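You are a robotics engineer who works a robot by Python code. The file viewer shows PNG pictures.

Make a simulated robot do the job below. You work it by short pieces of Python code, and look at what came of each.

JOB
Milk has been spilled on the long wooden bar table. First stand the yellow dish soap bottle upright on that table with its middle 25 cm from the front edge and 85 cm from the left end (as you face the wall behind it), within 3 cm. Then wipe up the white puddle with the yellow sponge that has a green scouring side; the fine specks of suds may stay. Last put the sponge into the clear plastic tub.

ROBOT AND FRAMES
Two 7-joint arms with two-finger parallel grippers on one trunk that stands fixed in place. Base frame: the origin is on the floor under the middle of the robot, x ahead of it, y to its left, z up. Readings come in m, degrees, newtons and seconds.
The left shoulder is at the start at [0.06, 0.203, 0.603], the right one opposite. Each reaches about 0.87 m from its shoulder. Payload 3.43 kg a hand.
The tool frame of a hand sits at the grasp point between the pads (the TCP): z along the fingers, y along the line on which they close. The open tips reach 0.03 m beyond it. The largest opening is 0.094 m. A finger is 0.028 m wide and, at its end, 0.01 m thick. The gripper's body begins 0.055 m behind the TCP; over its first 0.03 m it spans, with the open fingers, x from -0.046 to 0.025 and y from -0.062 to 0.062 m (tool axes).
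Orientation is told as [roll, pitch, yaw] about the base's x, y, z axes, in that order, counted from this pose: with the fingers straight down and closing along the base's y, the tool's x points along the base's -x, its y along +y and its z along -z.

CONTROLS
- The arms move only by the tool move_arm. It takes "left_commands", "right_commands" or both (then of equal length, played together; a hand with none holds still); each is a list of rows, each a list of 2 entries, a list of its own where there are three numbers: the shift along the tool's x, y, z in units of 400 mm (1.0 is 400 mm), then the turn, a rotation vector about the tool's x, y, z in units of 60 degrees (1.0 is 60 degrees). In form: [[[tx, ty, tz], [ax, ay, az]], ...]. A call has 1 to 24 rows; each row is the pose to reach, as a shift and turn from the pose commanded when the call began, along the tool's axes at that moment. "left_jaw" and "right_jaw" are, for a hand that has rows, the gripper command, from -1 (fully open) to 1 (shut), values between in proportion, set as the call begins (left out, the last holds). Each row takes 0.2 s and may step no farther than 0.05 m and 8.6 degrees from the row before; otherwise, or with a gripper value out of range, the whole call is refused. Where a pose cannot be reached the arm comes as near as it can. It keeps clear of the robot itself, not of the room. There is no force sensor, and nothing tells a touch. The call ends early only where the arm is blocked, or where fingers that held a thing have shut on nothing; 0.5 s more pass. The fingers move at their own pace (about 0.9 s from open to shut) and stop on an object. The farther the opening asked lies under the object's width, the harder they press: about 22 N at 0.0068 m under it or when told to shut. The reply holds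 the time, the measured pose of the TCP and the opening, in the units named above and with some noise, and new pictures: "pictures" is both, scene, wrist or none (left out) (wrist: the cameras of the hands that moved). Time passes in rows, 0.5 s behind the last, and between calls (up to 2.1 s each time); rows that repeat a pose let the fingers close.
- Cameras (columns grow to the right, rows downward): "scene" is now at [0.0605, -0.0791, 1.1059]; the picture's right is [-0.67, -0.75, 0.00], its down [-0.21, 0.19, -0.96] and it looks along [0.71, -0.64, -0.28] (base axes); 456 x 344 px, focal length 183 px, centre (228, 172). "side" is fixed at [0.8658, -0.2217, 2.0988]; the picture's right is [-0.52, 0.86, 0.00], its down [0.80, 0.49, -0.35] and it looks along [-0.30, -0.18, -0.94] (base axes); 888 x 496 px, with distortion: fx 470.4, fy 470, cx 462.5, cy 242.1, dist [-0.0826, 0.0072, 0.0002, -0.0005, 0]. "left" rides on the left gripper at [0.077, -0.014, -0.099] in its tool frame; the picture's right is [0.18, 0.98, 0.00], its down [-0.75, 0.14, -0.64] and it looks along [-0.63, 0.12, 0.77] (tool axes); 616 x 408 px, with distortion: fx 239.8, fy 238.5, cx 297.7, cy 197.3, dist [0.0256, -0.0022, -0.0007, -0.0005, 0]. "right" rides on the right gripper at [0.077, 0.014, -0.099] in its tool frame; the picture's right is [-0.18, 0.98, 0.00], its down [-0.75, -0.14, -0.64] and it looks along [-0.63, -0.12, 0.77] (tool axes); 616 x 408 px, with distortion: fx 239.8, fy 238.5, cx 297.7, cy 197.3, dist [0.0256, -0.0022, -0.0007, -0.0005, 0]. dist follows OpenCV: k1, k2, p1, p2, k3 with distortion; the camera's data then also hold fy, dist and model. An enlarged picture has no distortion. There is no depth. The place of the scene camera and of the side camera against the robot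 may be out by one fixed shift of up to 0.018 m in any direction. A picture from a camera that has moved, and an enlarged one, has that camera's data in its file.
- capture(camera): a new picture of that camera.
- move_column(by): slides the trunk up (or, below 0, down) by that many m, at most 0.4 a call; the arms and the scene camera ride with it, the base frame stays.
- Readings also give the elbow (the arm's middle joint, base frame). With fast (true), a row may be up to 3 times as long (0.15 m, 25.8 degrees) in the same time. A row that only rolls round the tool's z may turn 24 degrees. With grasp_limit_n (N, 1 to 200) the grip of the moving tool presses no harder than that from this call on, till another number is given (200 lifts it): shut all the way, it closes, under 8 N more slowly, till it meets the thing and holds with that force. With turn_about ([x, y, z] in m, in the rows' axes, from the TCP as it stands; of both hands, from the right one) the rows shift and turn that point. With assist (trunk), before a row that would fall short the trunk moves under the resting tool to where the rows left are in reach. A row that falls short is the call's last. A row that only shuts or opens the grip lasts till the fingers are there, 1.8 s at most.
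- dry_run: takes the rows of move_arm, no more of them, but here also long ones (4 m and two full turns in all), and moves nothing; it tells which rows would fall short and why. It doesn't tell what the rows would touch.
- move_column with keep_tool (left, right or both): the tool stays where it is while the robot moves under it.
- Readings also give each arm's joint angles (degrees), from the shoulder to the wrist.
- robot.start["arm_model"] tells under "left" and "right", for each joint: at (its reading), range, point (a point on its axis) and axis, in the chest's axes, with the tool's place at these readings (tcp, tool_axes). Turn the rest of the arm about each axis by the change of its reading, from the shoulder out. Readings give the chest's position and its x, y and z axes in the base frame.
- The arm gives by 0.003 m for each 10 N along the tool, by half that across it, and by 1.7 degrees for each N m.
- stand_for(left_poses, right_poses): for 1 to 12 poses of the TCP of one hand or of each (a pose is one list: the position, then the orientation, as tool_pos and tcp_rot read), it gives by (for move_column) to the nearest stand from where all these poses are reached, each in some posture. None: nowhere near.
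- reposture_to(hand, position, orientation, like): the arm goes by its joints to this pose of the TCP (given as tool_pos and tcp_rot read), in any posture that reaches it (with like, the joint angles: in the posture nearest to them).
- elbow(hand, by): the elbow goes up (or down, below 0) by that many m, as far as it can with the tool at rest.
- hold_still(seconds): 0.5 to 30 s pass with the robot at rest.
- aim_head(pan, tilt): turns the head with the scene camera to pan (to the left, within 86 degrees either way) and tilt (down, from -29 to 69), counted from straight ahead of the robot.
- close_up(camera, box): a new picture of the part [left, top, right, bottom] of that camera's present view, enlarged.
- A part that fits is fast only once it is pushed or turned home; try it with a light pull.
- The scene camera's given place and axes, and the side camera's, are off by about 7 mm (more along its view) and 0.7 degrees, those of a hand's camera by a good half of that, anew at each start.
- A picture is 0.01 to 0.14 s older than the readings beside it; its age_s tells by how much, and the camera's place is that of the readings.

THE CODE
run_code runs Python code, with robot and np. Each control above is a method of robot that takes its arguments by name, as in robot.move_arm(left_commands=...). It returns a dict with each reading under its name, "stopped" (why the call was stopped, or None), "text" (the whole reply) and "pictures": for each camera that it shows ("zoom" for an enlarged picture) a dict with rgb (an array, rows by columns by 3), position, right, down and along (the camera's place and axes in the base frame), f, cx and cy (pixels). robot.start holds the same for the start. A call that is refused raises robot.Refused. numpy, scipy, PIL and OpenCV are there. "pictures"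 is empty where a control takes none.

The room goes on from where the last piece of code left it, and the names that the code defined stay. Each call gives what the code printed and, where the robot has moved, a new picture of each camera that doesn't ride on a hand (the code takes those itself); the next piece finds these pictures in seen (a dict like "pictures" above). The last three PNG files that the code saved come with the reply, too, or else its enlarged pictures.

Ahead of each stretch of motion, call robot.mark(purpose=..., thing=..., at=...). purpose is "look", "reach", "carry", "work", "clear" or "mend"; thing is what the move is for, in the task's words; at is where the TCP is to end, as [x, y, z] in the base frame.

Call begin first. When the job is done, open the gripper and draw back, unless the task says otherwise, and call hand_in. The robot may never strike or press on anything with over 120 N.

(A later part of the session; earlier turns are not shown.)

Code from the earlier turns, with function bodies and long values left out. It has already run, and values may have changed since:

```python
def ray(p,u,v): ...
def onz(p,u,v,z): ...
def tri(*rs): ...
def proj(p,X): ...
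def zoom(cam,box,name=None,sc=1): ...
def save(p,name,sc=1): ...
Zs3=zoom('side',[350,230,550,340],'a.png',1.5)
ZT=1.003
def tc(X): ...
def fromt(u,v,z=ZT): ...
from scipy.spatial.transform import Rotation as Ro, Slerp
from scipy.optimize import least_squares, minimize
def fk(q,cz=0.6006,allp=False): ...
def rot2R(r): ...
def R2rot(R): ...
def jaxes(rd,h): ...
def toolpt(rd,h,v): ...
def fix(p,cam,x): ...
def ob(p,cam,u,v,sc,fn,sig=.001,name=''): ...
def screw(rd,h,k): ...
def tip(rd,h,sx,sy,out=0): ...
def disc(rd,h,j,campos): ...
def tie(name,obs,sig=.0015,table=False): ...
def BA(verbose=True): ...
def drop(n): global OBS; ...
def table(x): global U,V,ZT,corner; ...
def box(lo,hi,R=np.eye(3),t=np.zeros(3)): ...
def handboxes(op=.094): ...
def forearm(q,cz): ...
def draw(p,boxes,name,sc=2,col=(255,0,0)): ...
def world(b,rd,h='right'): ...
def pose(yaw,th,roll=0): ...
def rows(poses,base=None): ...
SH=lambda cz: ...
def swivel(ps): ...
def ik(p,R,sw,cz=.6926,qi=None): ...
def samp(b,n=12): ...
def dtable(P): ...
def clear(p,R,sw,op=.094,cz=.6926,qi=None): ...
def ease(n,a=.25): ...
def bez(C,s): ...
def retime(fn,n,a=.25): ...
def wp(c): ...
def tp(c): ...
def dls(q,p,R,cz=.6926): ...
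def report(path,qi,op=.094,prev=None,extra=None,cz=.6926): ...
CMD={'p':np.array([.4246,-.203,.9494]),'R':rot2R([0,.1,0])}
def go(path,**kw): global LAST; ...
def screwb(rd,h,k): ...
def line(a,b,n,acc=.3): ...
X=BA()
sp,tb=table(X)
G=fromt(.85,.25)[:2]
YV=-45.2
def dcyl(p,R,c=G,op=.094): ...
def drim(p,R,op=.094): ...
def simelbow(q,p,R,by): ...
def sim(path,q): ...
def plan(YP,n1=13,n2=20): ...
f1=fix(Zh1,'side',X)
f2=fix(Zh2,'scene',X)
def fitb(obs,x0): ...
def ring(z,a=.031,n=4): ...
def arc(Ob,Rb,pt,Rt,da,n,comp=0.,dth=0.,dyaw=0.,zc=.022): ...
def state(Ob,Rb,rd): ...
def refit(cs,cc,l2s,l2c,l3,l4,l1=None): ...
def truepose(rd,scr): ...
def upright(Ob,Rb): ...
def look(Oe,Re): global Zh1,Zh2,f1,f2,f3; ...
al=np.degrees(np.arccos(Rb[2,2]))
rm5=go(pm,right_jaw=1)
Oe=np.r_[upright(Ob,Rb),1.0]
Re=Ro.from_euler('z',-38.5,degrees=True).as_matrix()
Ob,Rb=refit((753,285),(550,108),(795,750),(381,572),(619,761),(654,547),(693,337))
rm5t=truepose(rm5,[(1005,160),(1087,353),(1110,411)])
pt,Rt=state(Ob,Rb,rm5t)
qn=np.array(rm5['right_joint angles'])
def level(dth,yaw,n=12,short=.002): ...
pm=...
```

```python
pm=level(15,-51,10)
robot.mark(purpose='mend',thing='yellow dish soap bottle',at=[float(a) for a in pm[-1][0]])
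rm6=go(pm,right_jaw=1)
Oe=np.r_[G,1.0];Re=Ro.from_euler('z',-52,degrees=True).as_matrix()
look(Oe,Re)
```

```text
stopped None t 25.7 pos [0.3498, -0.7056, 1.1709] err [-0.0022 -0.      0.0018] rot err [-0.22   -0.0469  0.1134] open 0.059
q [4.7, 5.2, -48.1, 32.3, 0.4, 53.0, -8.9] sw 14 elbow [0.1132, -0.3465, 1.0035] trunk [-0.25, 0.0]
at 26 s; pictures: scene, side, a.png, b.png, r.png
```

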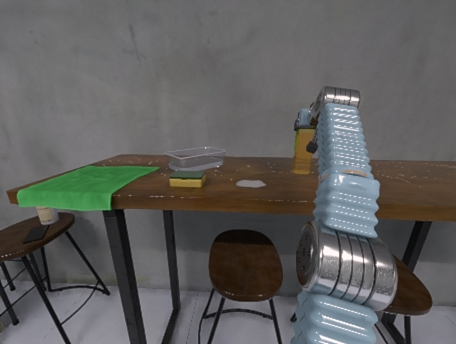

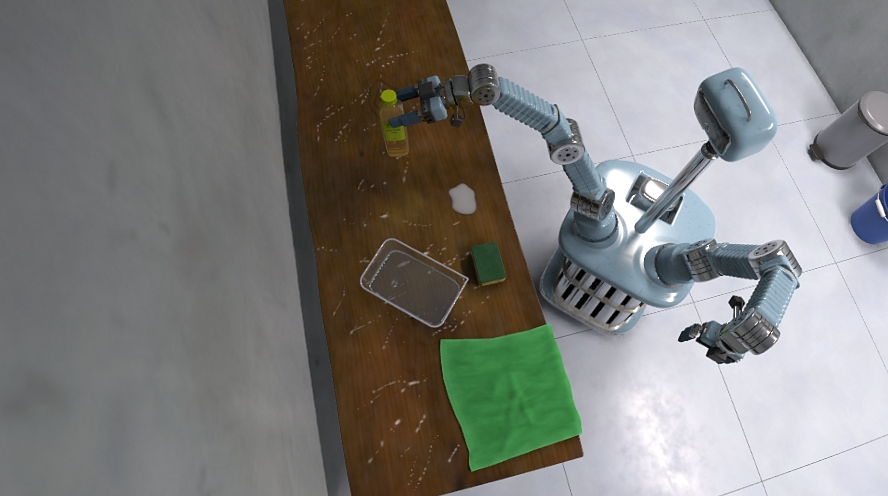

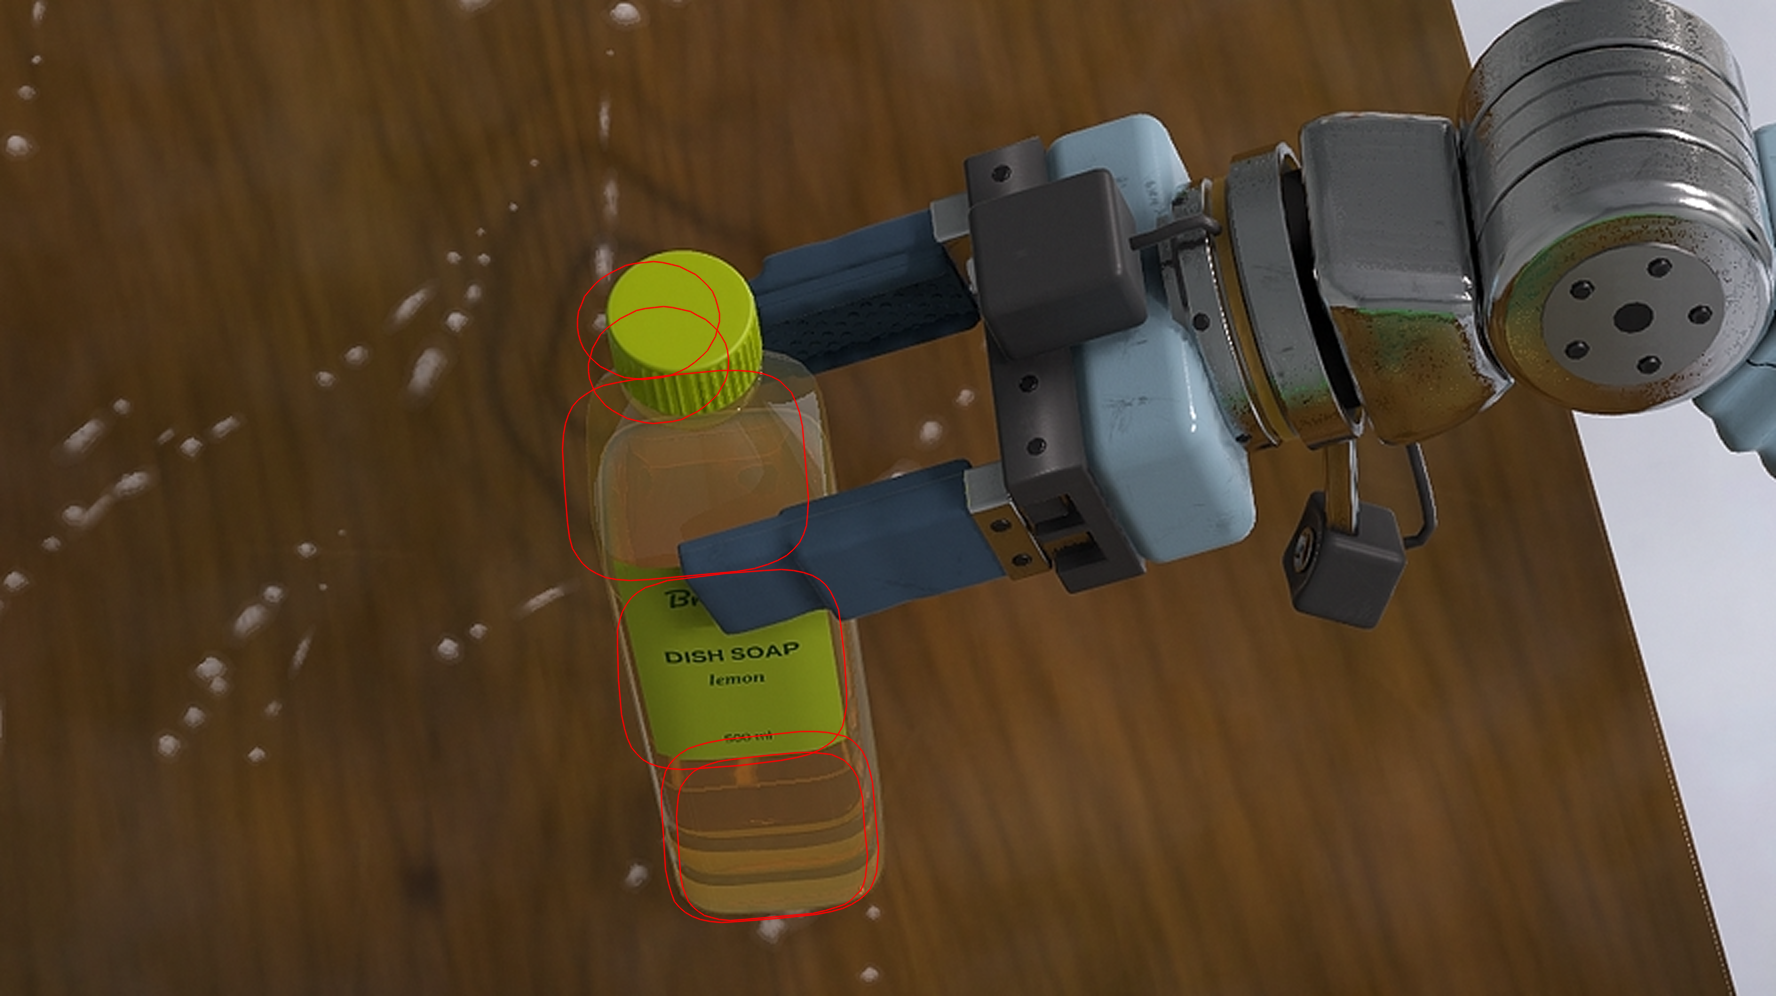

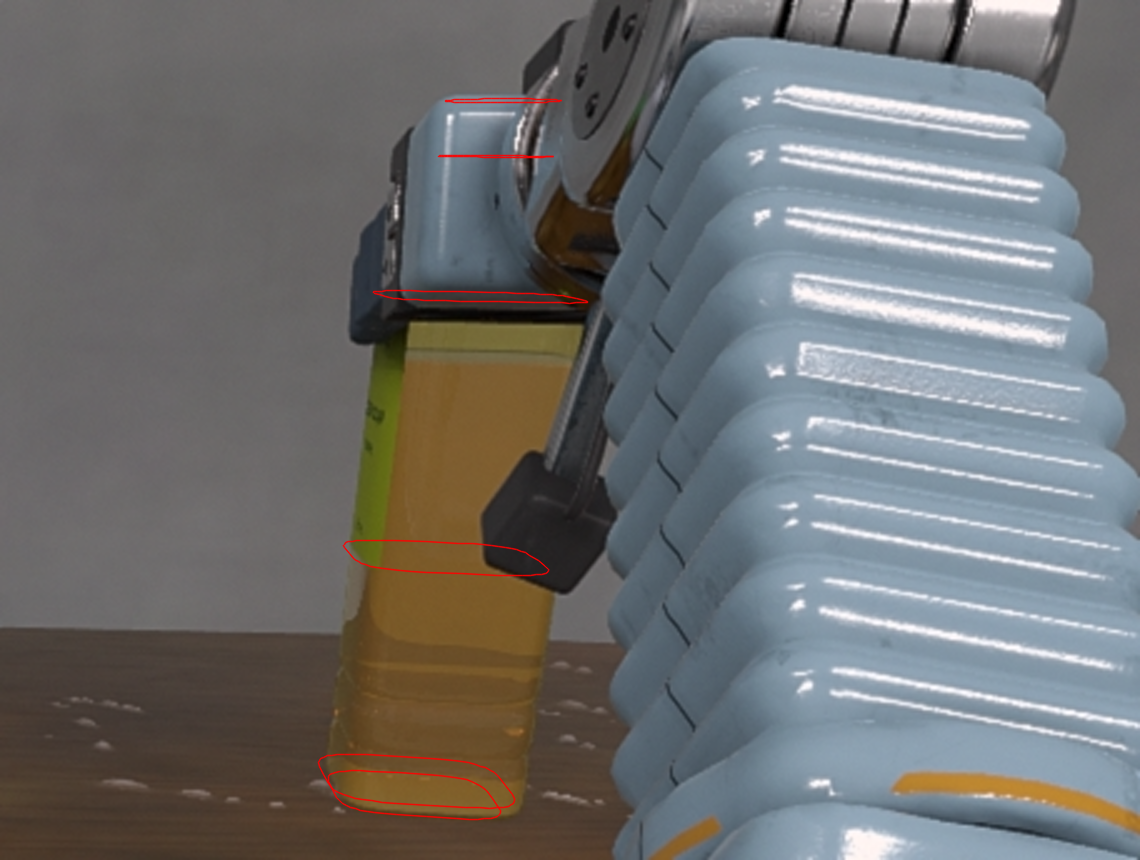

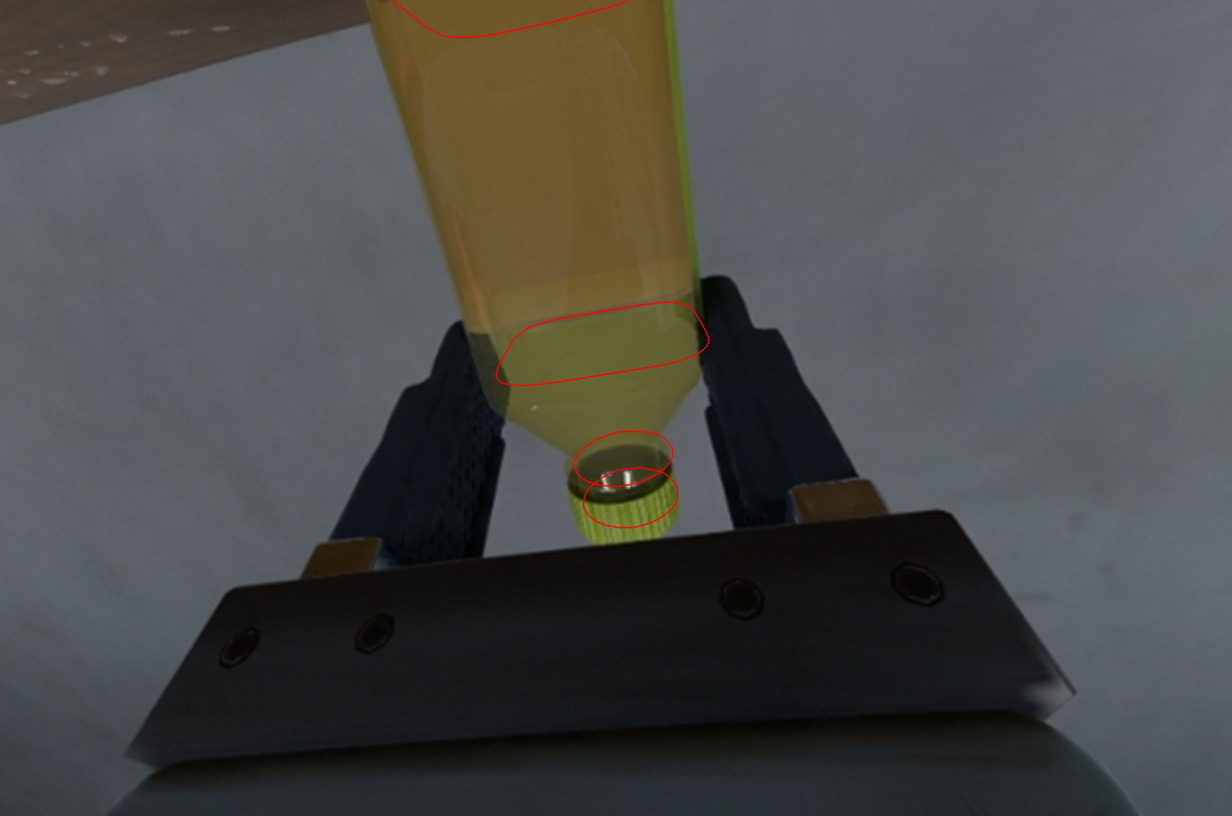

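```python
fs=fix(Zs3,'side',X)
wt=np.array([onz(fs,u/1.5,v/1.5,1.023) for u,v in[(288,118),(742,368),(585,655),(114,385)]]);print('water',wt,'rim',tb)
TB=tb.copy();TB[:,2]=1.066
TBP=np.concatenate([np.linspace(a[i],a[(i+1)%4],80) for a in (TB,TB-[0,0,.006]) for i in range(4)])
cen=tb.mean(0)
for z,ins in((1.045,.006),(1.025,.008),(1.005,.01)):
    a=tb+ins*np.sign(cen-tb);a[:,2]=z;TBP=np.r_[TBP,np.concatenate([np.linspace(a[i],a[(i+1)%4],40) for i in range(4)])]
def inside(P):
    d=[]
    for i in range(4):
        e=tb[(i+1)%4,:2]-tb[i,:2];n=np.array([-e[1],e[0]])/np.linalg.norm(e);n*=np.sign(n@(cen[:2]-tb[i,:2]));d.append(((P[:,:2]-tb[i,:2])@n).min())
    return np.array(d)
def spongebox(off,TH,h):
    R=pose(YV+90,TH);p=fromt(.471+off,.096,ZT+h)
    b=np.array([fromt(.471+a,.096+c,ZT+z) for a,c,z in box([-.0475,-.032,0],[.0475,.032,.032])]);return (b-p)@R
for off,TH,h in[(.015,50,.038),(.022,50,.038),(.030,50,.038),(.022,47,.039),(.030,47,.039)]:
    SB=spongebox(off,TH,h)
    def con(x):
        p,R=tp(x*[.01,.01,.01,1,1]);P=SB@R.T+p
        return 100*np.r_[.656-np.linalg.norm(p-.205*R[:,2]-SH(.6926)),drim(p,R,.08)[1]-.007,inside(P)-.017,P[:,2].min()-1.006,(handboxes()['cam']@R.T+p)[:,2].min()-1.010]
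    def drim(p,R,op=.094):
        L=(TBP-p)@R;out={}
        for k,b in handboxes(op).items():
            g=np.maximum(b.min(0)-L,L-b.max(0));out[k]=(np.linalg.norm(np.maximum(0,g),axis=1)+np.minimum(g.max(1),0)).min()
        k=min(out,key=out.get);return k,float(out[k])
    so=minimize(lambda x:100*(SB.mean(0)@pose(*x[3:]).T)[2]+x[2],[65,-42,109,-15,70],constraints={'type':'ineq','fun':con},method='SLSQP')
    p,R=tp(so.x*[.01,.01,.01,1,1]);P=SB@R.T+p
    Rs=pose(YV+90,TH);Ps=fromt(.471+off,.096,ZT+h)
    print(off,TH,so.x.round(1),'com',P.mean(0),'low',P[:,2].min().round(3),con(so.x).round(2),'grasp d %.3f'%np.linalg.norm(Ps-.205*Rs[:,2]-SH(.6926)))
```

```text
water [[ 0.616  -0.5698  1.023 ]
 [ 0.6102 -0.3776  1.023 ]
 [ 0.726  -0.3706  1.023 ]
 [ 0.7321 -0.5656  1.023 ]] rim [[ 0.6052 -0.5826  1.0633]
 [ 0.5982 -0.365   1.0633]
 [ 0.7377 -0.3601  1.0633]
 [ 0.7455 -0.5737  1.0633]]
0.015 50 [ 64.7 -42.8 106.6   1.8  63.8] com [ 0.6673 -0.4276  1.0484] low 1.022 [-0.   -0.    0.    1.59  0.58 10.01  1.55  1.06] grasp d 0.648
0.022 50 [ 64.6 -42.8 106.7   1.8  63.7] com [ 0.6731 -0.4275  1.0505] low 1.024 [-0.   -0.    0.58  1.59 -0.   10.    1.76  1.13] grasp d 0.647
0.03 50 [ 63.9 -42.9 107.    1.8  63. ] com [ 0.6731 -0.4275  1.0553] low 1.029 [ 0.   -0.    0.59  1.59 -0.   10.    2.29  1.63] grasp d 0.647
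0.022 47 [ 64.5 -42.9 106.7   1.8  63.6] com [ 0.6729 -0.4277  1.0514] low 1.022 [-0.   -0.    0.55  1.61  0.    9.97  1.65  1.2 ] grasp d 0.655
0.03 47 [ 63.8 -42.9 107.    1.8  62.9] com [ 0.6729 -0.4275  1.0566] low 1.028 [-0.   -0.    0.56  1.59  0.   10.    2.21  1.71] grasp d 0.654
at 26 s; pictures: none, as the robot has not moved
```

```python
qn=np.array(rm6['right_joint angles'])
OFFS=.017;TH=50;HS=.037
Rs=pose(YV+90,TH);Ps=fromt(.471+OFFS,.096,ZT+HS);Ws=Ps-.205*Rs[:,2]
Wp=CMD['p']-.205*CMD['R'][:,2];hd=pose(-51,90)[:,2]
SPW=np.array([fromt(.471+a,.096+c,ZT+z) for a,c,z in box([-.0475,-.032,0],[.0475,.032,.032])])
def dsp(p,R,op=.094):
    L=(samp(SPW,40)-p)@R;return min(np.linalg.norm(np.maximum(0,np.maximum(b.min(0)-L,L-b.max(0))),axis=1).min() for b in handboxes(op).values())
print(tc(Wp),Wp,tc(Ws),Ws)
C3=[np.r_[Wp,-51,75],np.r_[Wp-.13*hd-[0,0,.005],-51,75],np.r_[fromt(.76,-.17,1.21),-42,74],np.r_[fromt(.68,-.02,1.20),YV+70,66],np.r_[fromt(.73,.096,1.178),YV+90,60],np.r_[Ws,YV+90,TH]]
pc=retime(lambda s:wp(bez(C3,s)),22,.2)
q=report(pc,qn,extra=lambda p,R,q:'bot %.3f rim %.3f sp %.3f'%(dcyl(p,R),drim(p,R)[1],dsp(p,R)))
for by in(-.006,-.003,.002):
    print(sim(pc,simelbow(qn,CMD['p'],CMD['R'],by))[1])
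print(robot.dry_run(right_commands=rows(pc))['text'])
```

```text
[0.8286 0.0248] [ 0.2274 -0.5517  1.2221] [0.645  0.0961] [ 0.4079 -0.473   1.1684]
[ 0.348 -0.701  1.169] [  1.   3. -48.  35.  -6.  52.  -7.] e0.000 sw19 cam 0.095 fa 0.137 d 0.651 step 0.006 0.0 bot 0.046 rim 0.234 sp 0.291
[ 0.34  -0.689  1.168] [ -8.  -3. -43.  42. -23.  51.   0.] e0.000 sw33 cam 0.095 fa 0.147 d 0.642 step 0.015 0.1 bot 0.049 rim 0.237 sp 0.289
[ 0.328 -0.669  1.167] [-10.  -9. -32.  50. -39.  52.   8.] e0.000 sw47 cam 0.094 fa 0.157 d 0.629 step 0.023 0.5 bot 0.058 rim 0.239 sp 0.285
[ 0.319 -0.639  1.164] [ -8. -15. -22.  58. -48.  53.  14.] e0.000 sw56 cam 0.092 fa 0.171 d 0.612 step 0.031 1.8 bot 0.073 rim 0.241 sp 0.272
[ 0.321 -0.603  1.16 ] [ -7. -20. -15.  65. -51.  55.  16.] e0.000 sw61 cam 0.090 fa 0.183 d 0.596 step 0.037 4.1 bot 0.090 rim 0.236 sp 0.246
[ 0.335 -0.568  1.155] [ -9. -21. -12.  69. -50.  56.  15.] e0.000 sw64 cam 0.090 fa 0.190 d 0.586 step 0.037 5.9 bot 0.103 rim 0.223 sp 0.211
[ 0.353 -0.539  1.15 ] [-12. -22. -12.  71. -47.  56.  13.] e0.000 sw65 cam 0.089 fa 0.190 d 0.581 step 0.035 6.4 bot 0.122 rim 0.207 sp 0.178
[ 0.372 -0.514  1.145] [-16. -21. -13.  71. -43.  56.  10.] e0.000 sw66 cam 0.087 fa 0.183 d 0.579 step 0.032 6.4 bot 0.145 rim 0.190 sp 0.148
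[ 0.39  -0.492  1.139] [-20. -21. -15.  71. -39.  56.   6.] e0.000 sw66 cam 0.084 fa 0.174 d 0.579 step 0.029 6.4 bot 0.171 rim 0.175 sp 0.123
[ 0.408 -0.471  1.134] [-24. -19. -17.  71. -34.  56.   1.] e0.000 sw66 cam 0.080 fa 0.165 d 0.580 step 0.027 6.4 bot 0.198 rim 0.162 sp 0.101
[ 0.423 -0.453  1.128] [-28. -18. -21.  70. -28.  57.  -4.] e0.000 sw65 cam 0.075 fa 0.154 d 0.583 step 0.025 6.4 bot 0.215 rim 0.150 sp 0.083
[ 0.437 -0.436  1.122] [-33. -17. -25.  69. -22.  58. -10.] e0.000 sw64 cam 0.070 fa 0.144 d 0.586 step 0.023 6.4 bot 0.228 rim 0.140 sp 0.070
[ 0.449 -0.42   1.116] [-38. -15. -31.  67. -15.  60. -17.] e0.000 sw62 cam 0.064 fa 0.134 d 0.591 step 0.020 6.4 bot 0.236 rim 0.125 sp 0.060
[ 0.459 -0.407  1.109] [-42. -13. -37.  65.  -7.  63. -24.] e0.000 sw59 cam 0.060 fa 0.125 d 0.597 step 0.018 6.4 bot 0.244 rim 0.107 sp 0.053
[ 0.468 -0.396  1.102] [-46. -10. -45.  62.   1.  66. -32.] e0.000 sw54 cam 0.056 fa 0.117 d 0.604 step 0.016 6.4 bot 0.248 rim 0.090 sp 0.046
[ 0.476 -0.387  1.094] [-50.  -6. -55.  59.  13.  72. -41.] e0.000 sw46 cam 0.052 fa 0.111 d 0.612 step 0.014 6.4 bot 0.230 rim 0.075 sp 0.040
[ 0.482 -0.381  1.084] [-47.   2. -68.  54.  31.  81. -52.] e0.000 sw29 cam 0.048 fa 0.108 d 0.621 step 0.013 6.4 bot 0.210 rim 0.061 sp 0.027
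[ 0.489 -0.378  1.073] [-34.  10. -70.  49.  48.  92. -61.] e0.000 sw11 cam 0.042 fa 0.099 d 0.630 step 0.014 6.4 bot 0.192 rim 0.049 sp 0.016
[ 0.497 -0.376  1.061] [-23.  15. -67.  44.  56.  99. -65.] e0.000 sw1 f1 0.033 fa 0.084 d 0.639 step 0.015 5.4 bot 0.181 rim 0.039 sp 0.010
[ 0.507 -0.372  1.049] [-17.  19. -66.  40.  59. 103. -66.] e0.000 sw-5 f1 0.020 fa 0.072 d 0.645 step 0.016 3.9 bot 0.181 rim 0.033 sp 0.013
[ 0.516 -0.366  1.04 ] [-17.  21. -65.  39.  59. 104. -66.] e0.000 sw-7 f1 0.010 fa 0.066 d 0.647 step 0.014 2.4 bot 0.190 rim 0.028 sp 0.015
[ 0.519 -0.362  1.037] [-17.  22. -65.  39.  58. 104. -66.] e0.000 sw-8 f1 0.007 fa 0.065 d 0.647 step 0.006 0.9 bot 0.195 rim 0.023 sp 0.015
[ 33.  17.  34.  39.  10.  94. -51.] sw46 fa0.045 e0.000
[ 14.  15.  -1.  39.  25.  96. -57.] sw29 fa0.056 e0.000
[-129.  -26.  -98.   39.  -22.   95.  -39.] sw80 fa0.006 e0.027
every row is in reach
at 26 s; pictures: scene, side
```

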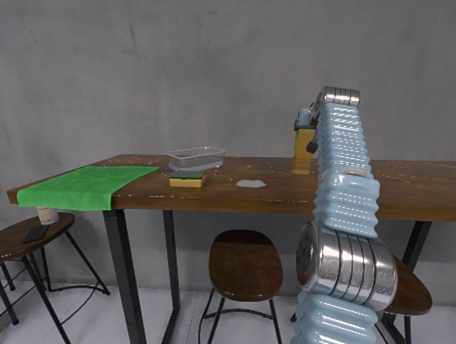

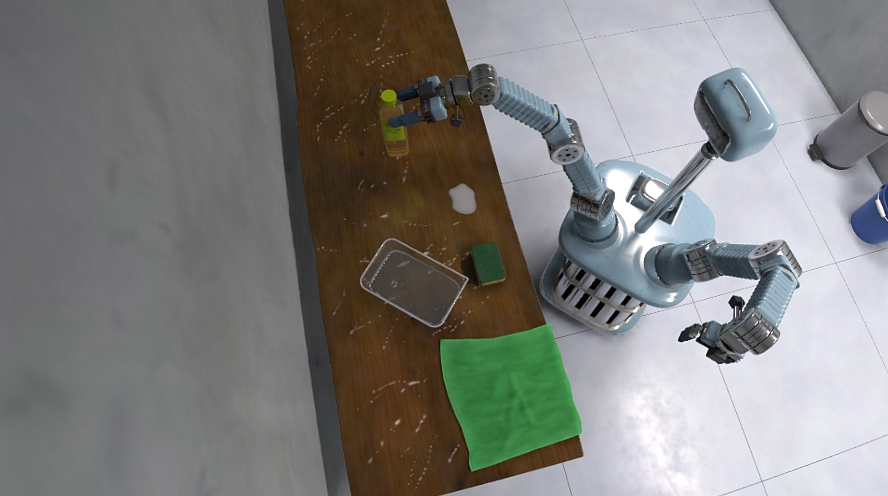

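```python
Pr=CMD['p']-.068*hd-[0,0,.004]
robot.mark(purpose='clear',thing='yellow dish soap bottle',at=[float(a) for a in Pr])
r=go([(CMD['p'],CMD['R'])],right_jaw=-1)
if r['right_opening']>.085:
    rr=go(line((CMD['p'],CMD['R']),(Pr,CMD['R']),5))
look(Oe,Re)
```

```text
stopped None t 26.6 pos [0.3504, -0.7053, 1.1703] err [-0.0016  0.0003  0.0012] rot err [-0.22   -0.0469  0.1134] open 0.0935
q [4.4, 5.1, -48.1, 32.8, 0.0, 52.8, -8.8] sw 14 elbow [0.1114, -0.3491, 1.0056] trunk [-0.25, 0.0]
stopped None t 28.6 pos [0.3084, -0.6549, 1.1656] err [-0.0008 -0.0022  0.0005] rot err [ 0.1463 -0.345   0.2526] open 0.0935
q [-9.5, -15.0, -24.6, 56.4, -49.3, 53.6, 14.0] sw 56 elbow [0.0062, -0.3421, 1.0056] trunk [-0.25, 0.0]
at 29 s; pictures: scene, side, a.png, b.png, r.png
```

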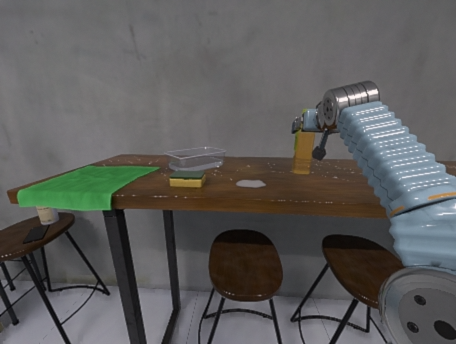

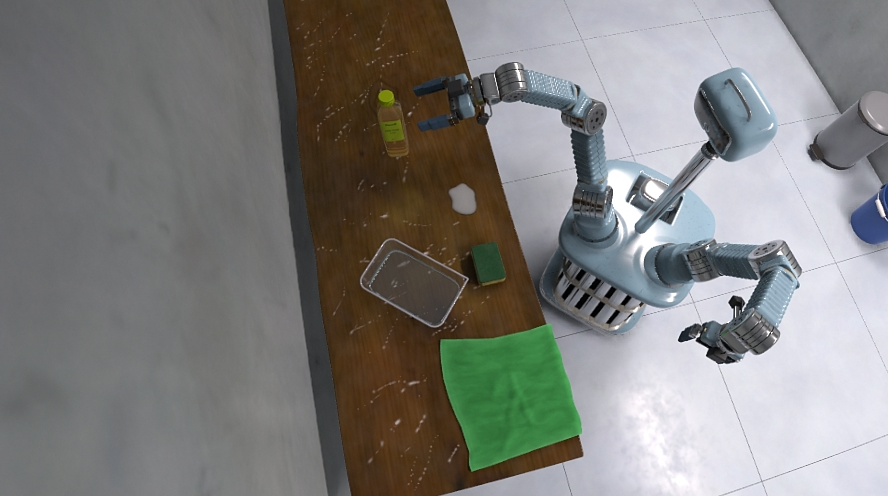

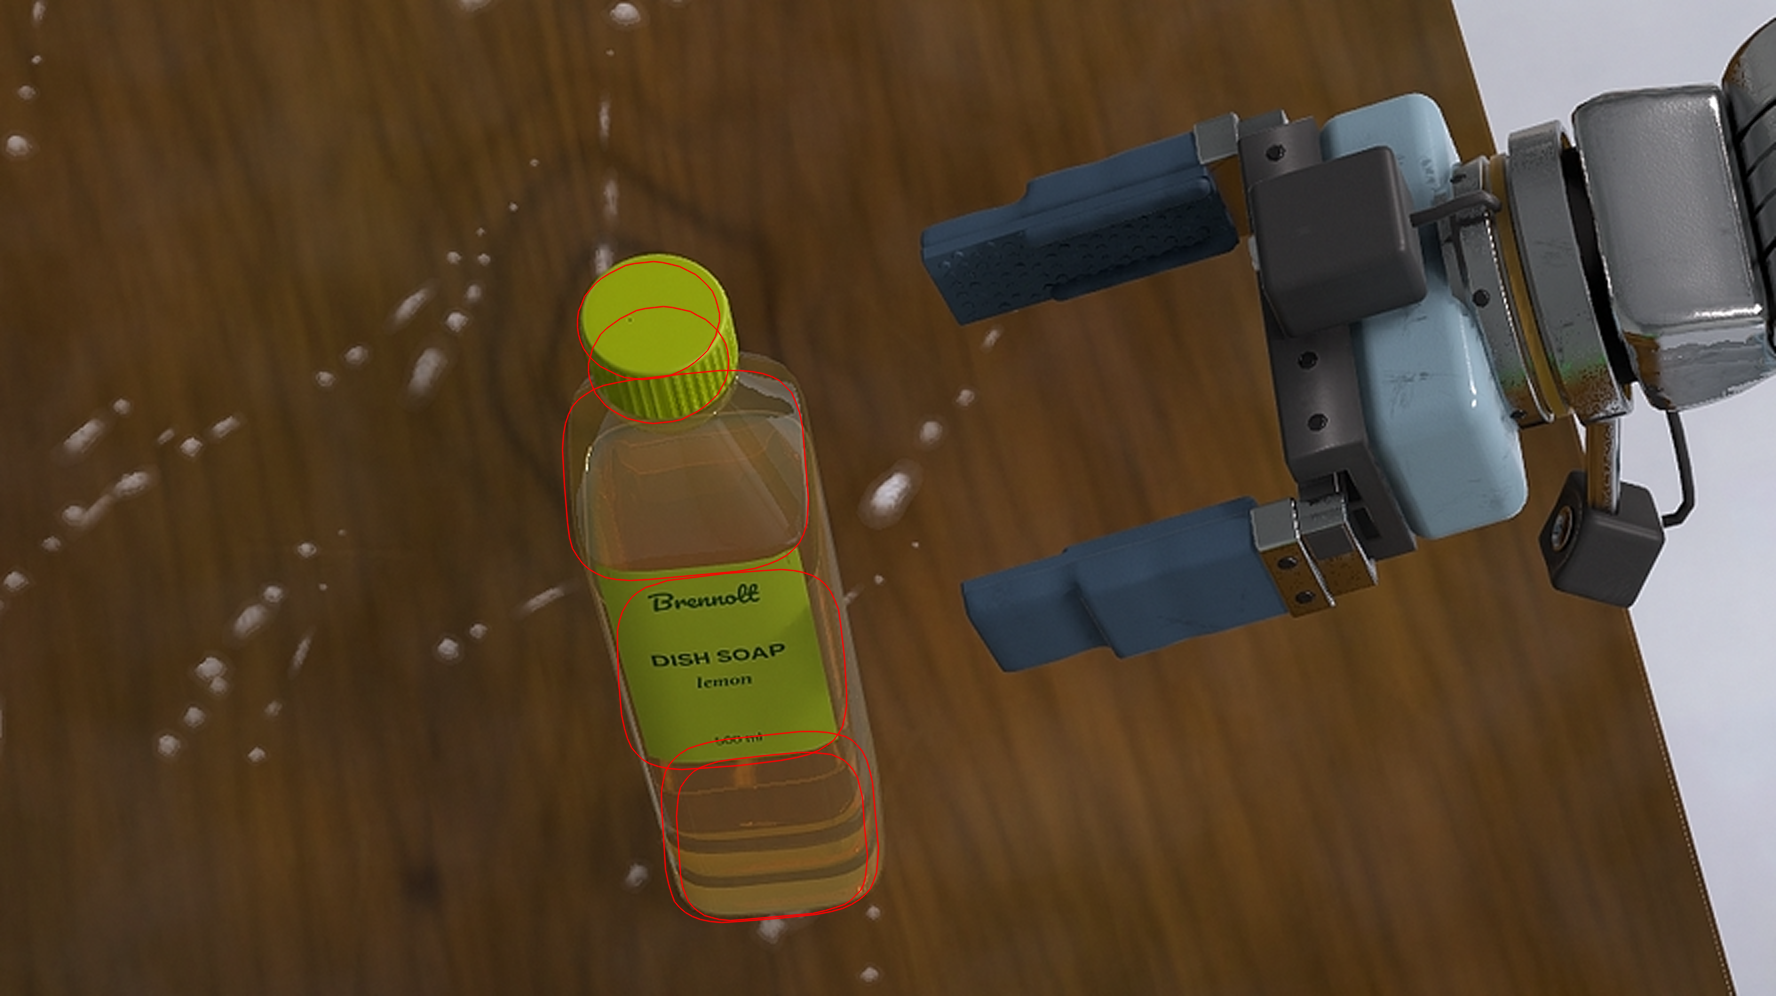

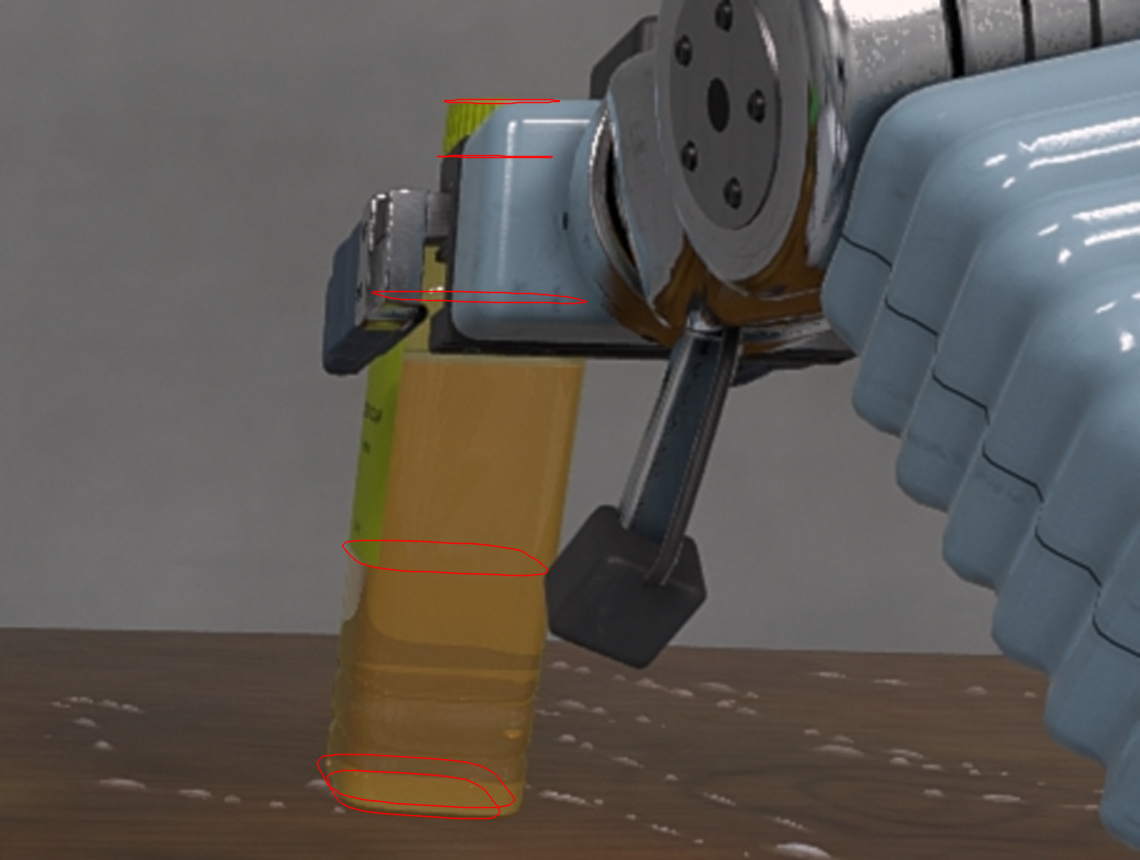

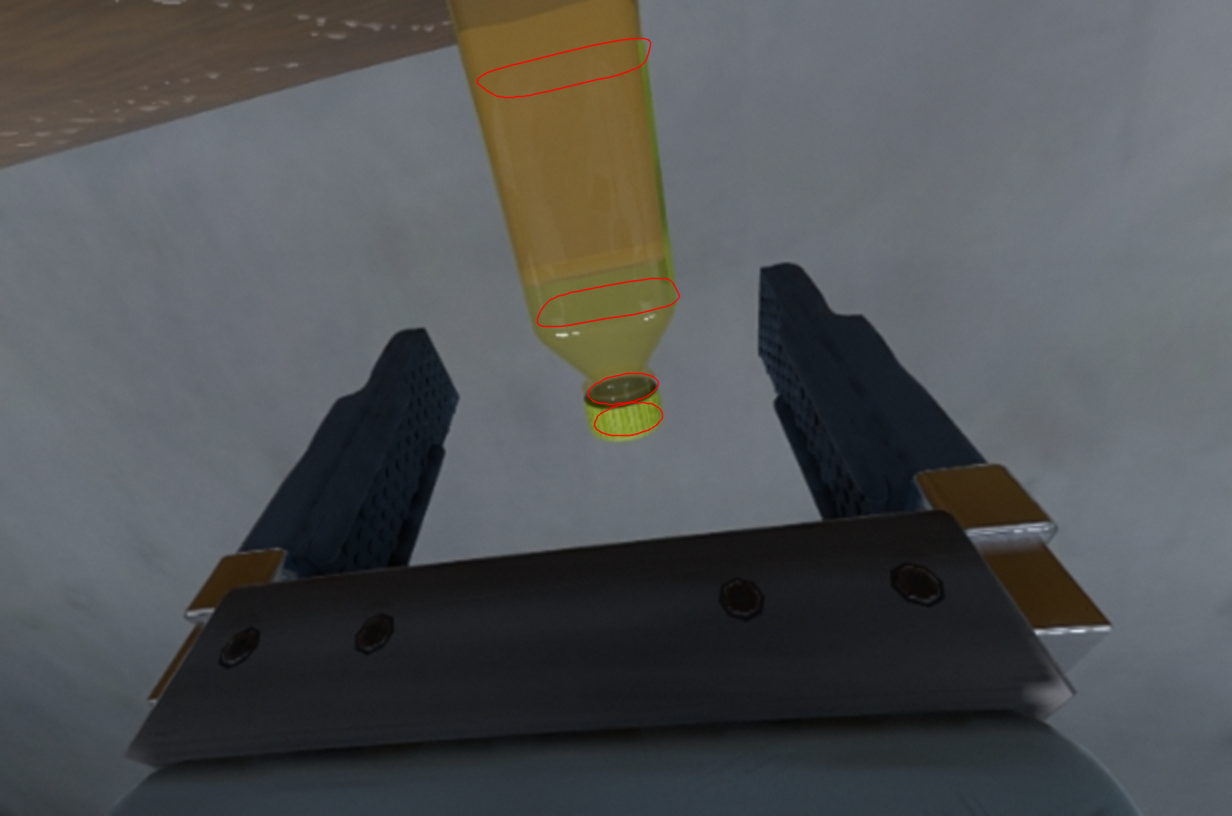

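```python
print('bottle',tc(onz(f1,656/2,316/2,1.2233)))
qn=np.array(rr['right_joint angles']);Wp=CMD['p']-.205*CMD['R'][:,2];print(tc(Wp),Wp)
def mk(a,b,n=18):
    C3=[np.r_[Wp,-51,75],np.r_[fromt(*a[:3]),a[3],73],np.r_[fromt(*b[:3]),b[3],66],np.r_[fromt(.72,.096,1.178),YV+90,60],np.r_[Ws,YV+90,TH]]
    return retime(lambda s:wp(bez(C3,s)),n,.22)
qa=simelbow(qn,CMD['p'],CMD['R'],-.004);print(qa)
for a,b in[((.76,-.08,1.21,-42),(.68,-.02,1.20,25)),((.76,-.05,1.21,-42),(.70,.02,1.20,25)),((.77,-.05,1.225,-38),(.72,.03,1.23,25)),((.77,-.05,1.225,-30),(.74,.04,1.22,35)),((.74,-.05,1.21,-42),(.62,.0,1.20,25)),((.74,-.05,1.23,-42),(.62,.0,1.23,25)),((.74,-.06,1.20,-30),(.64,-.03,1.18,40)),((.76,-.06,1.20,-25),(.70,-.03,1.19,45))]:
    pc=mk(a,b);print(a,b,sim(pc,qn)[1],'|',sim(pc,qa)[1],'bot %.3f'%min(dcyl(p,R) for p,R in pc),'d %.3f'%max(np.linalg.norm(p-.205*R[:,2]-SH(.6926)) for p,R in pc))
```

```text
bottle [0.8507 0.2479]
[ 0.8217 -0.0429] [ 0.1846 -0.4989  1.2181]
[-15.949  -16.0204 -26.956   57.0626 -54.5582  55.0466  15.9406]
(0.76, -0.08, 1.21, -42) (0.68, -0.02, 1.2, 25) [-16.  21. -62.  39.  55. 103. -66.] sw-5 fa0.065 e0.000 | [-18.  22. -70.  39.  61. 105. -67.] sw-11 fa0.065 e0.000 bot 0.071 d 0.647
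(0.76, -0.05, 1.21, -42) (0.7, 0.02, 1.2, 25) [-14.  20. -58.  39.  53. 102. -65.] sw-2 fa0.065 e0.000 | [-17.  22. -66.  39.  58. 104. -66.] sw-8 fa0.065 e0.000 bot 0.059 d 0.647
(0.77, -0.05, 1.225, -38) (0.72, 0.03, 1.23, 25) [-13.  19. -53.  39.  50. 102. -64.] sw1 fa0.065 e0.000 | [-16.  21. -62.  39.  56. 103. -66.] sw-5 fa0.065 e0.000 bot 0.058 d 0.647
(0.77, -0.05, 1.225, -30) (0.74, 0.04, 1.22, 35) [-16.  21. -62.  39.  56. 103. -66.] sw-5 fa0.065 e0.000 | [-129.  -24. -103.   39.  -18.   95.  -41.] sw75 fa0.010 e0.037 bot 0.058 d 0.647
(0.74, -0.05, 1.21, -42) (0.62, 0.0, 1.2, 25) [-10.  18. -47.  39.  47. 101. -63.] sw5 fa0.065 e0.000 | [-13.  19. -55.  39.  51. 102. -65.] sw-0 fa0.065 e0.000 bot 0.062 d 0.647
(0.74, -0.05, 1.23, -42) (0.62, 0.0, 1.23, 25) [ -7.  17. -39.  39.  42. 100. -62.] sw10 fa0.064 e0.000 | [-10.  18. -47.  39.  46. 101. -63.] sw5 fa0.065 e0.000 bot 0.062 d 0.647
(0.74, -0.06, 1.2, -30) (0.64, -0.03, 1.18, 40) [-17.  22. -66.  39.  58. 104. -66.] sw-8 fa0.065 e0.000 | [-129.  -24. -104.   39.  -17.   95.  -41.] sw74 fa0.011 e0.040 bot 0.064 d 0.647
(0.76, -0.06, 1.2, -25) (0.7, -0.03, 1.19, 45) [-129.  -24. -105.   39.  -16.   95.  -41.] sw73 fa0.012 e0.044 | [-129.  -25. -102.   39.  -19.   95.  -41.] sw76 fa0.010 e0.035 bot 0.063 d 0.647
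at 29 s; pictures: none, as the robot has not moved
```

```python
pc=mk((.745,-.07,1.235,-47),(.64,.0,1.235,20),19)
q=report(pc,qn,extra=lambda p,R,q:'bot %.3f rim %.3f sp %.3f'%(dcyl(p,R),drim(p,R)[1],dsp(p,R)));print(sim(pc,qa)[1])
print(robot.dry_run(right_commands=rows(pc))['text'])
```

```text
[ 0.313 -0.647  1.166] [ -9. -15. -23.  57. -50.  54.  15.] e0.000 sw56 cam 0.093 fa 0.169 d 0.614 step 0.007 0.4 bot 0.078 rim 0.248 sp 0.280
[ 0.323 -0.634  1.167] [ -9. -15. -21.  58. -51.  55.  16.] e0.000 sw56 cam 0.094 fa 0.172 d 0.612 step 0.017 1.5 bot 0.073 rim 0.237 sp 0.267
[ 0.34  -0.614  1.167] [-10. -15. -19.  58. -50.  56.  15.] e0.000 sw57 cam 0.096 fa 0.174 d 0.611 step 0.026 3.2 bot 0.069 rim 0.220 sp 0.247
[ 0.366 -0.589  1.166] [-13. -13. -19.  58. -47.  56.  13.] e0.000 sw56 cam 0.097 fa 0.175 d 0.612 step 0.036 5.4 bot 0.074 rim 0.197 sp 0.214
[ 0.394 -0.561  1.164] [-16. -12. -20.  58. -42.  56.   9.] e0.000 sw56 cam 0.097 fa 0.172 d 0.613 step 0.040 6.8 bot 0.100 rim 0.173 sp 0.177
[ 0.42  -0.535  1.16 ] [-19. -10. -22.  57. -36.  57.   4.] e0.000 sw54 cam 0.096 fa 0.165 d 0.615 step 0.037 7.0 bot 0.134 rim 0.152 sp 0.146
[ 0.442 -0.51   1.156] [-22.  -9. -24.  56. -28.  57.  -1.] e0.000 sw52 cam 0.095 fa 0.157 d 0.617 step 0.033 7.0 bot 0.169 rim 0.135 sp 0.121
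[ 0.46  -0.487  1.151] [-25.  -7. -28.  55. -20.  58.  -8.] e0.000 sw50 cam 0.092 fa 0.150 d 0.620 step 0.030 7.0 bot 0.190 rim 0.121 sp 0.102
[ 0.475 -0.465  1.145] [-26.  -5. -31.  53. -11.  59. -15.] e0.000 sw46 cam 0.089 fa 0.143 d 0.623 step 0.027 7.0 bot 0.208 rim 0.110 sp 0.090
[ 0.487 -0.444  1.138] [-27.  -3. -34.  52.  -1.  62. -23.] e0.000 sw42 cam 0.085 fa 0.136 d 0.626 step 0.025 7.0 bot 0.222 rim 0.102 sp 0.082
[ 0.496 -0.426  1.131] [-26.  -0. -37.  50.   9.  66. -30.] e0.000 sw37 cam 0.081 fa 0.130 d 0.629 step 0.022 7.0 bot 0.236 rim 0.086 sp 0.075
[ 0.502 -0.409  1.122] [-23.   2. -39.  49.  19.  71. -37.] e0.000 sw32 cam 0.075 fa 0.123 d 0.632 step 0.019 7.0 bot 0.239 rim 0.071 sp 0.066
[ 0.505 -0.396  1.112] [-20.   5. -40.  47.  28.  76. -44.] e0.000 sw27 cam 0.069 fa 0.115 d 0.635 step 0.017 7.0 bot 0.225 rim 0.058 sp 0.054
[ 0.506 -0.385  1.1  ] [-16.   8. -40.  45.  35.  83. -49.] e0.000 sw22 cam 0.061 fa 0.105 d 0.639 step 0.016 7.0 bot 0.209 rim 0.047 sp 0.041
[ 0.506 -0.378  1.085] [-11.  10. -40.  42.  41.  89. -55.] e0.000 sw17 cam 0.053 fa 0.093 d 0.642 step 0.016 7.0 bot 0.195 rim 0.037 sp 0.027
[ 0.506 -0.374  1.068] [ -7.  13. -40.  40.  44.  95. -59.] e0.000 sw14 f1 0.041 fa 0.080 d 0.645 step 0.017 6.2 bot 0.184 rim 0.030 sp 0.017
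[ 0.509 -0.371  1.053] [ -6.  15. -39.  39.  45.  99. -62.] e0.000 sw11 f1 0.024 fa 0.070 d 0.647 step 0.016 4.5 bot 0.182 rim 0.029 sp 0.014
[ 0.516 -0.366  1.041] [ -6.  17. -39.  39.  44. 100. -62.] e0.000 sw10 f1 0.012 fa 0.065 d 0.647 step 0.014 2.8 bot 0.189 rim 0.028 sp 0.015
[ 0.519 -0.362  1.037] [ -7.  17. -39.  39.  43. 100. -62.] e0.000 sw9 f1 0.007 fa 0.064 d 0.647 step 0.007 1.1 bot 0.195 rim 0.023 sp 0.015
[-10.  18. -47.  39.  46. 101. -63.] sw5 fa0.065 e0.000
every row is in reach
at 29 s; pictures: scene, side
```

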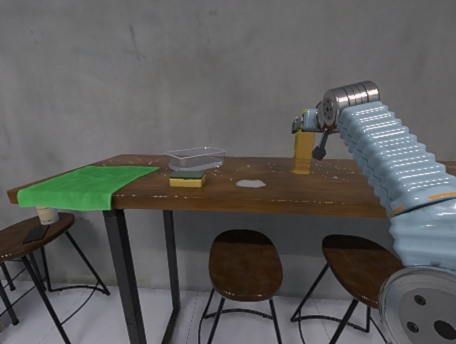

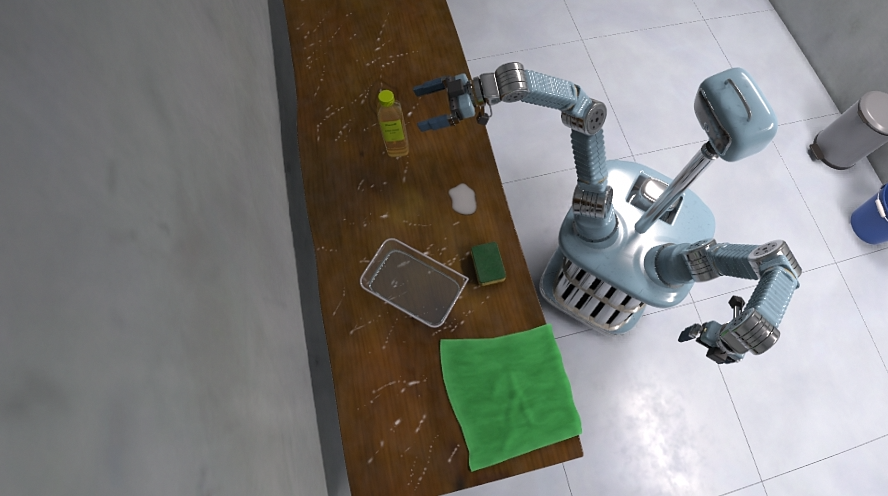

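```python
PUD0=zoom('side',[410,160,520,240]);PUD0c=zoom('scene',[212,155,290,212])
HS=.038;Ps=fromt(.471+OFFS,.096,ZT+HS);Ws=Ps-.205*Rs[:,2]
pc=mk((.745,-.07,1.235,-47),(.64,.0,1.235,20),19)
robot.mark(purpose='reach',thing='yellow sponge with green scouring side',at=[float(a) for a in Ps])
rs=go(pc,right_jaw=-1,pictures='wrist')
save(rs['pictures']['right'],'r.png',2)
Za=zoom('side',[420,205,550,305],'a.png',2);Zc=zoom('scene',[150,130,250,205],'b.png',2.5)
```

```text
stopped None t 32.8 pos [0.5185, -0.3624, 1.0382] err [-0.0008 -0.0001  0.0006] rot err [ 0.025  -0.1162  0.0233] open 0.0935
q [-5.1, 16.6, -35.8, 38.6, 40.6, 99.2, -61.6] sw 12 elbow [0.1887, -0.3189, 0.9913] trunk [-0.25, 0.0]
at 33 s; pictures: scene, side, r.png, a.png, b.png
```

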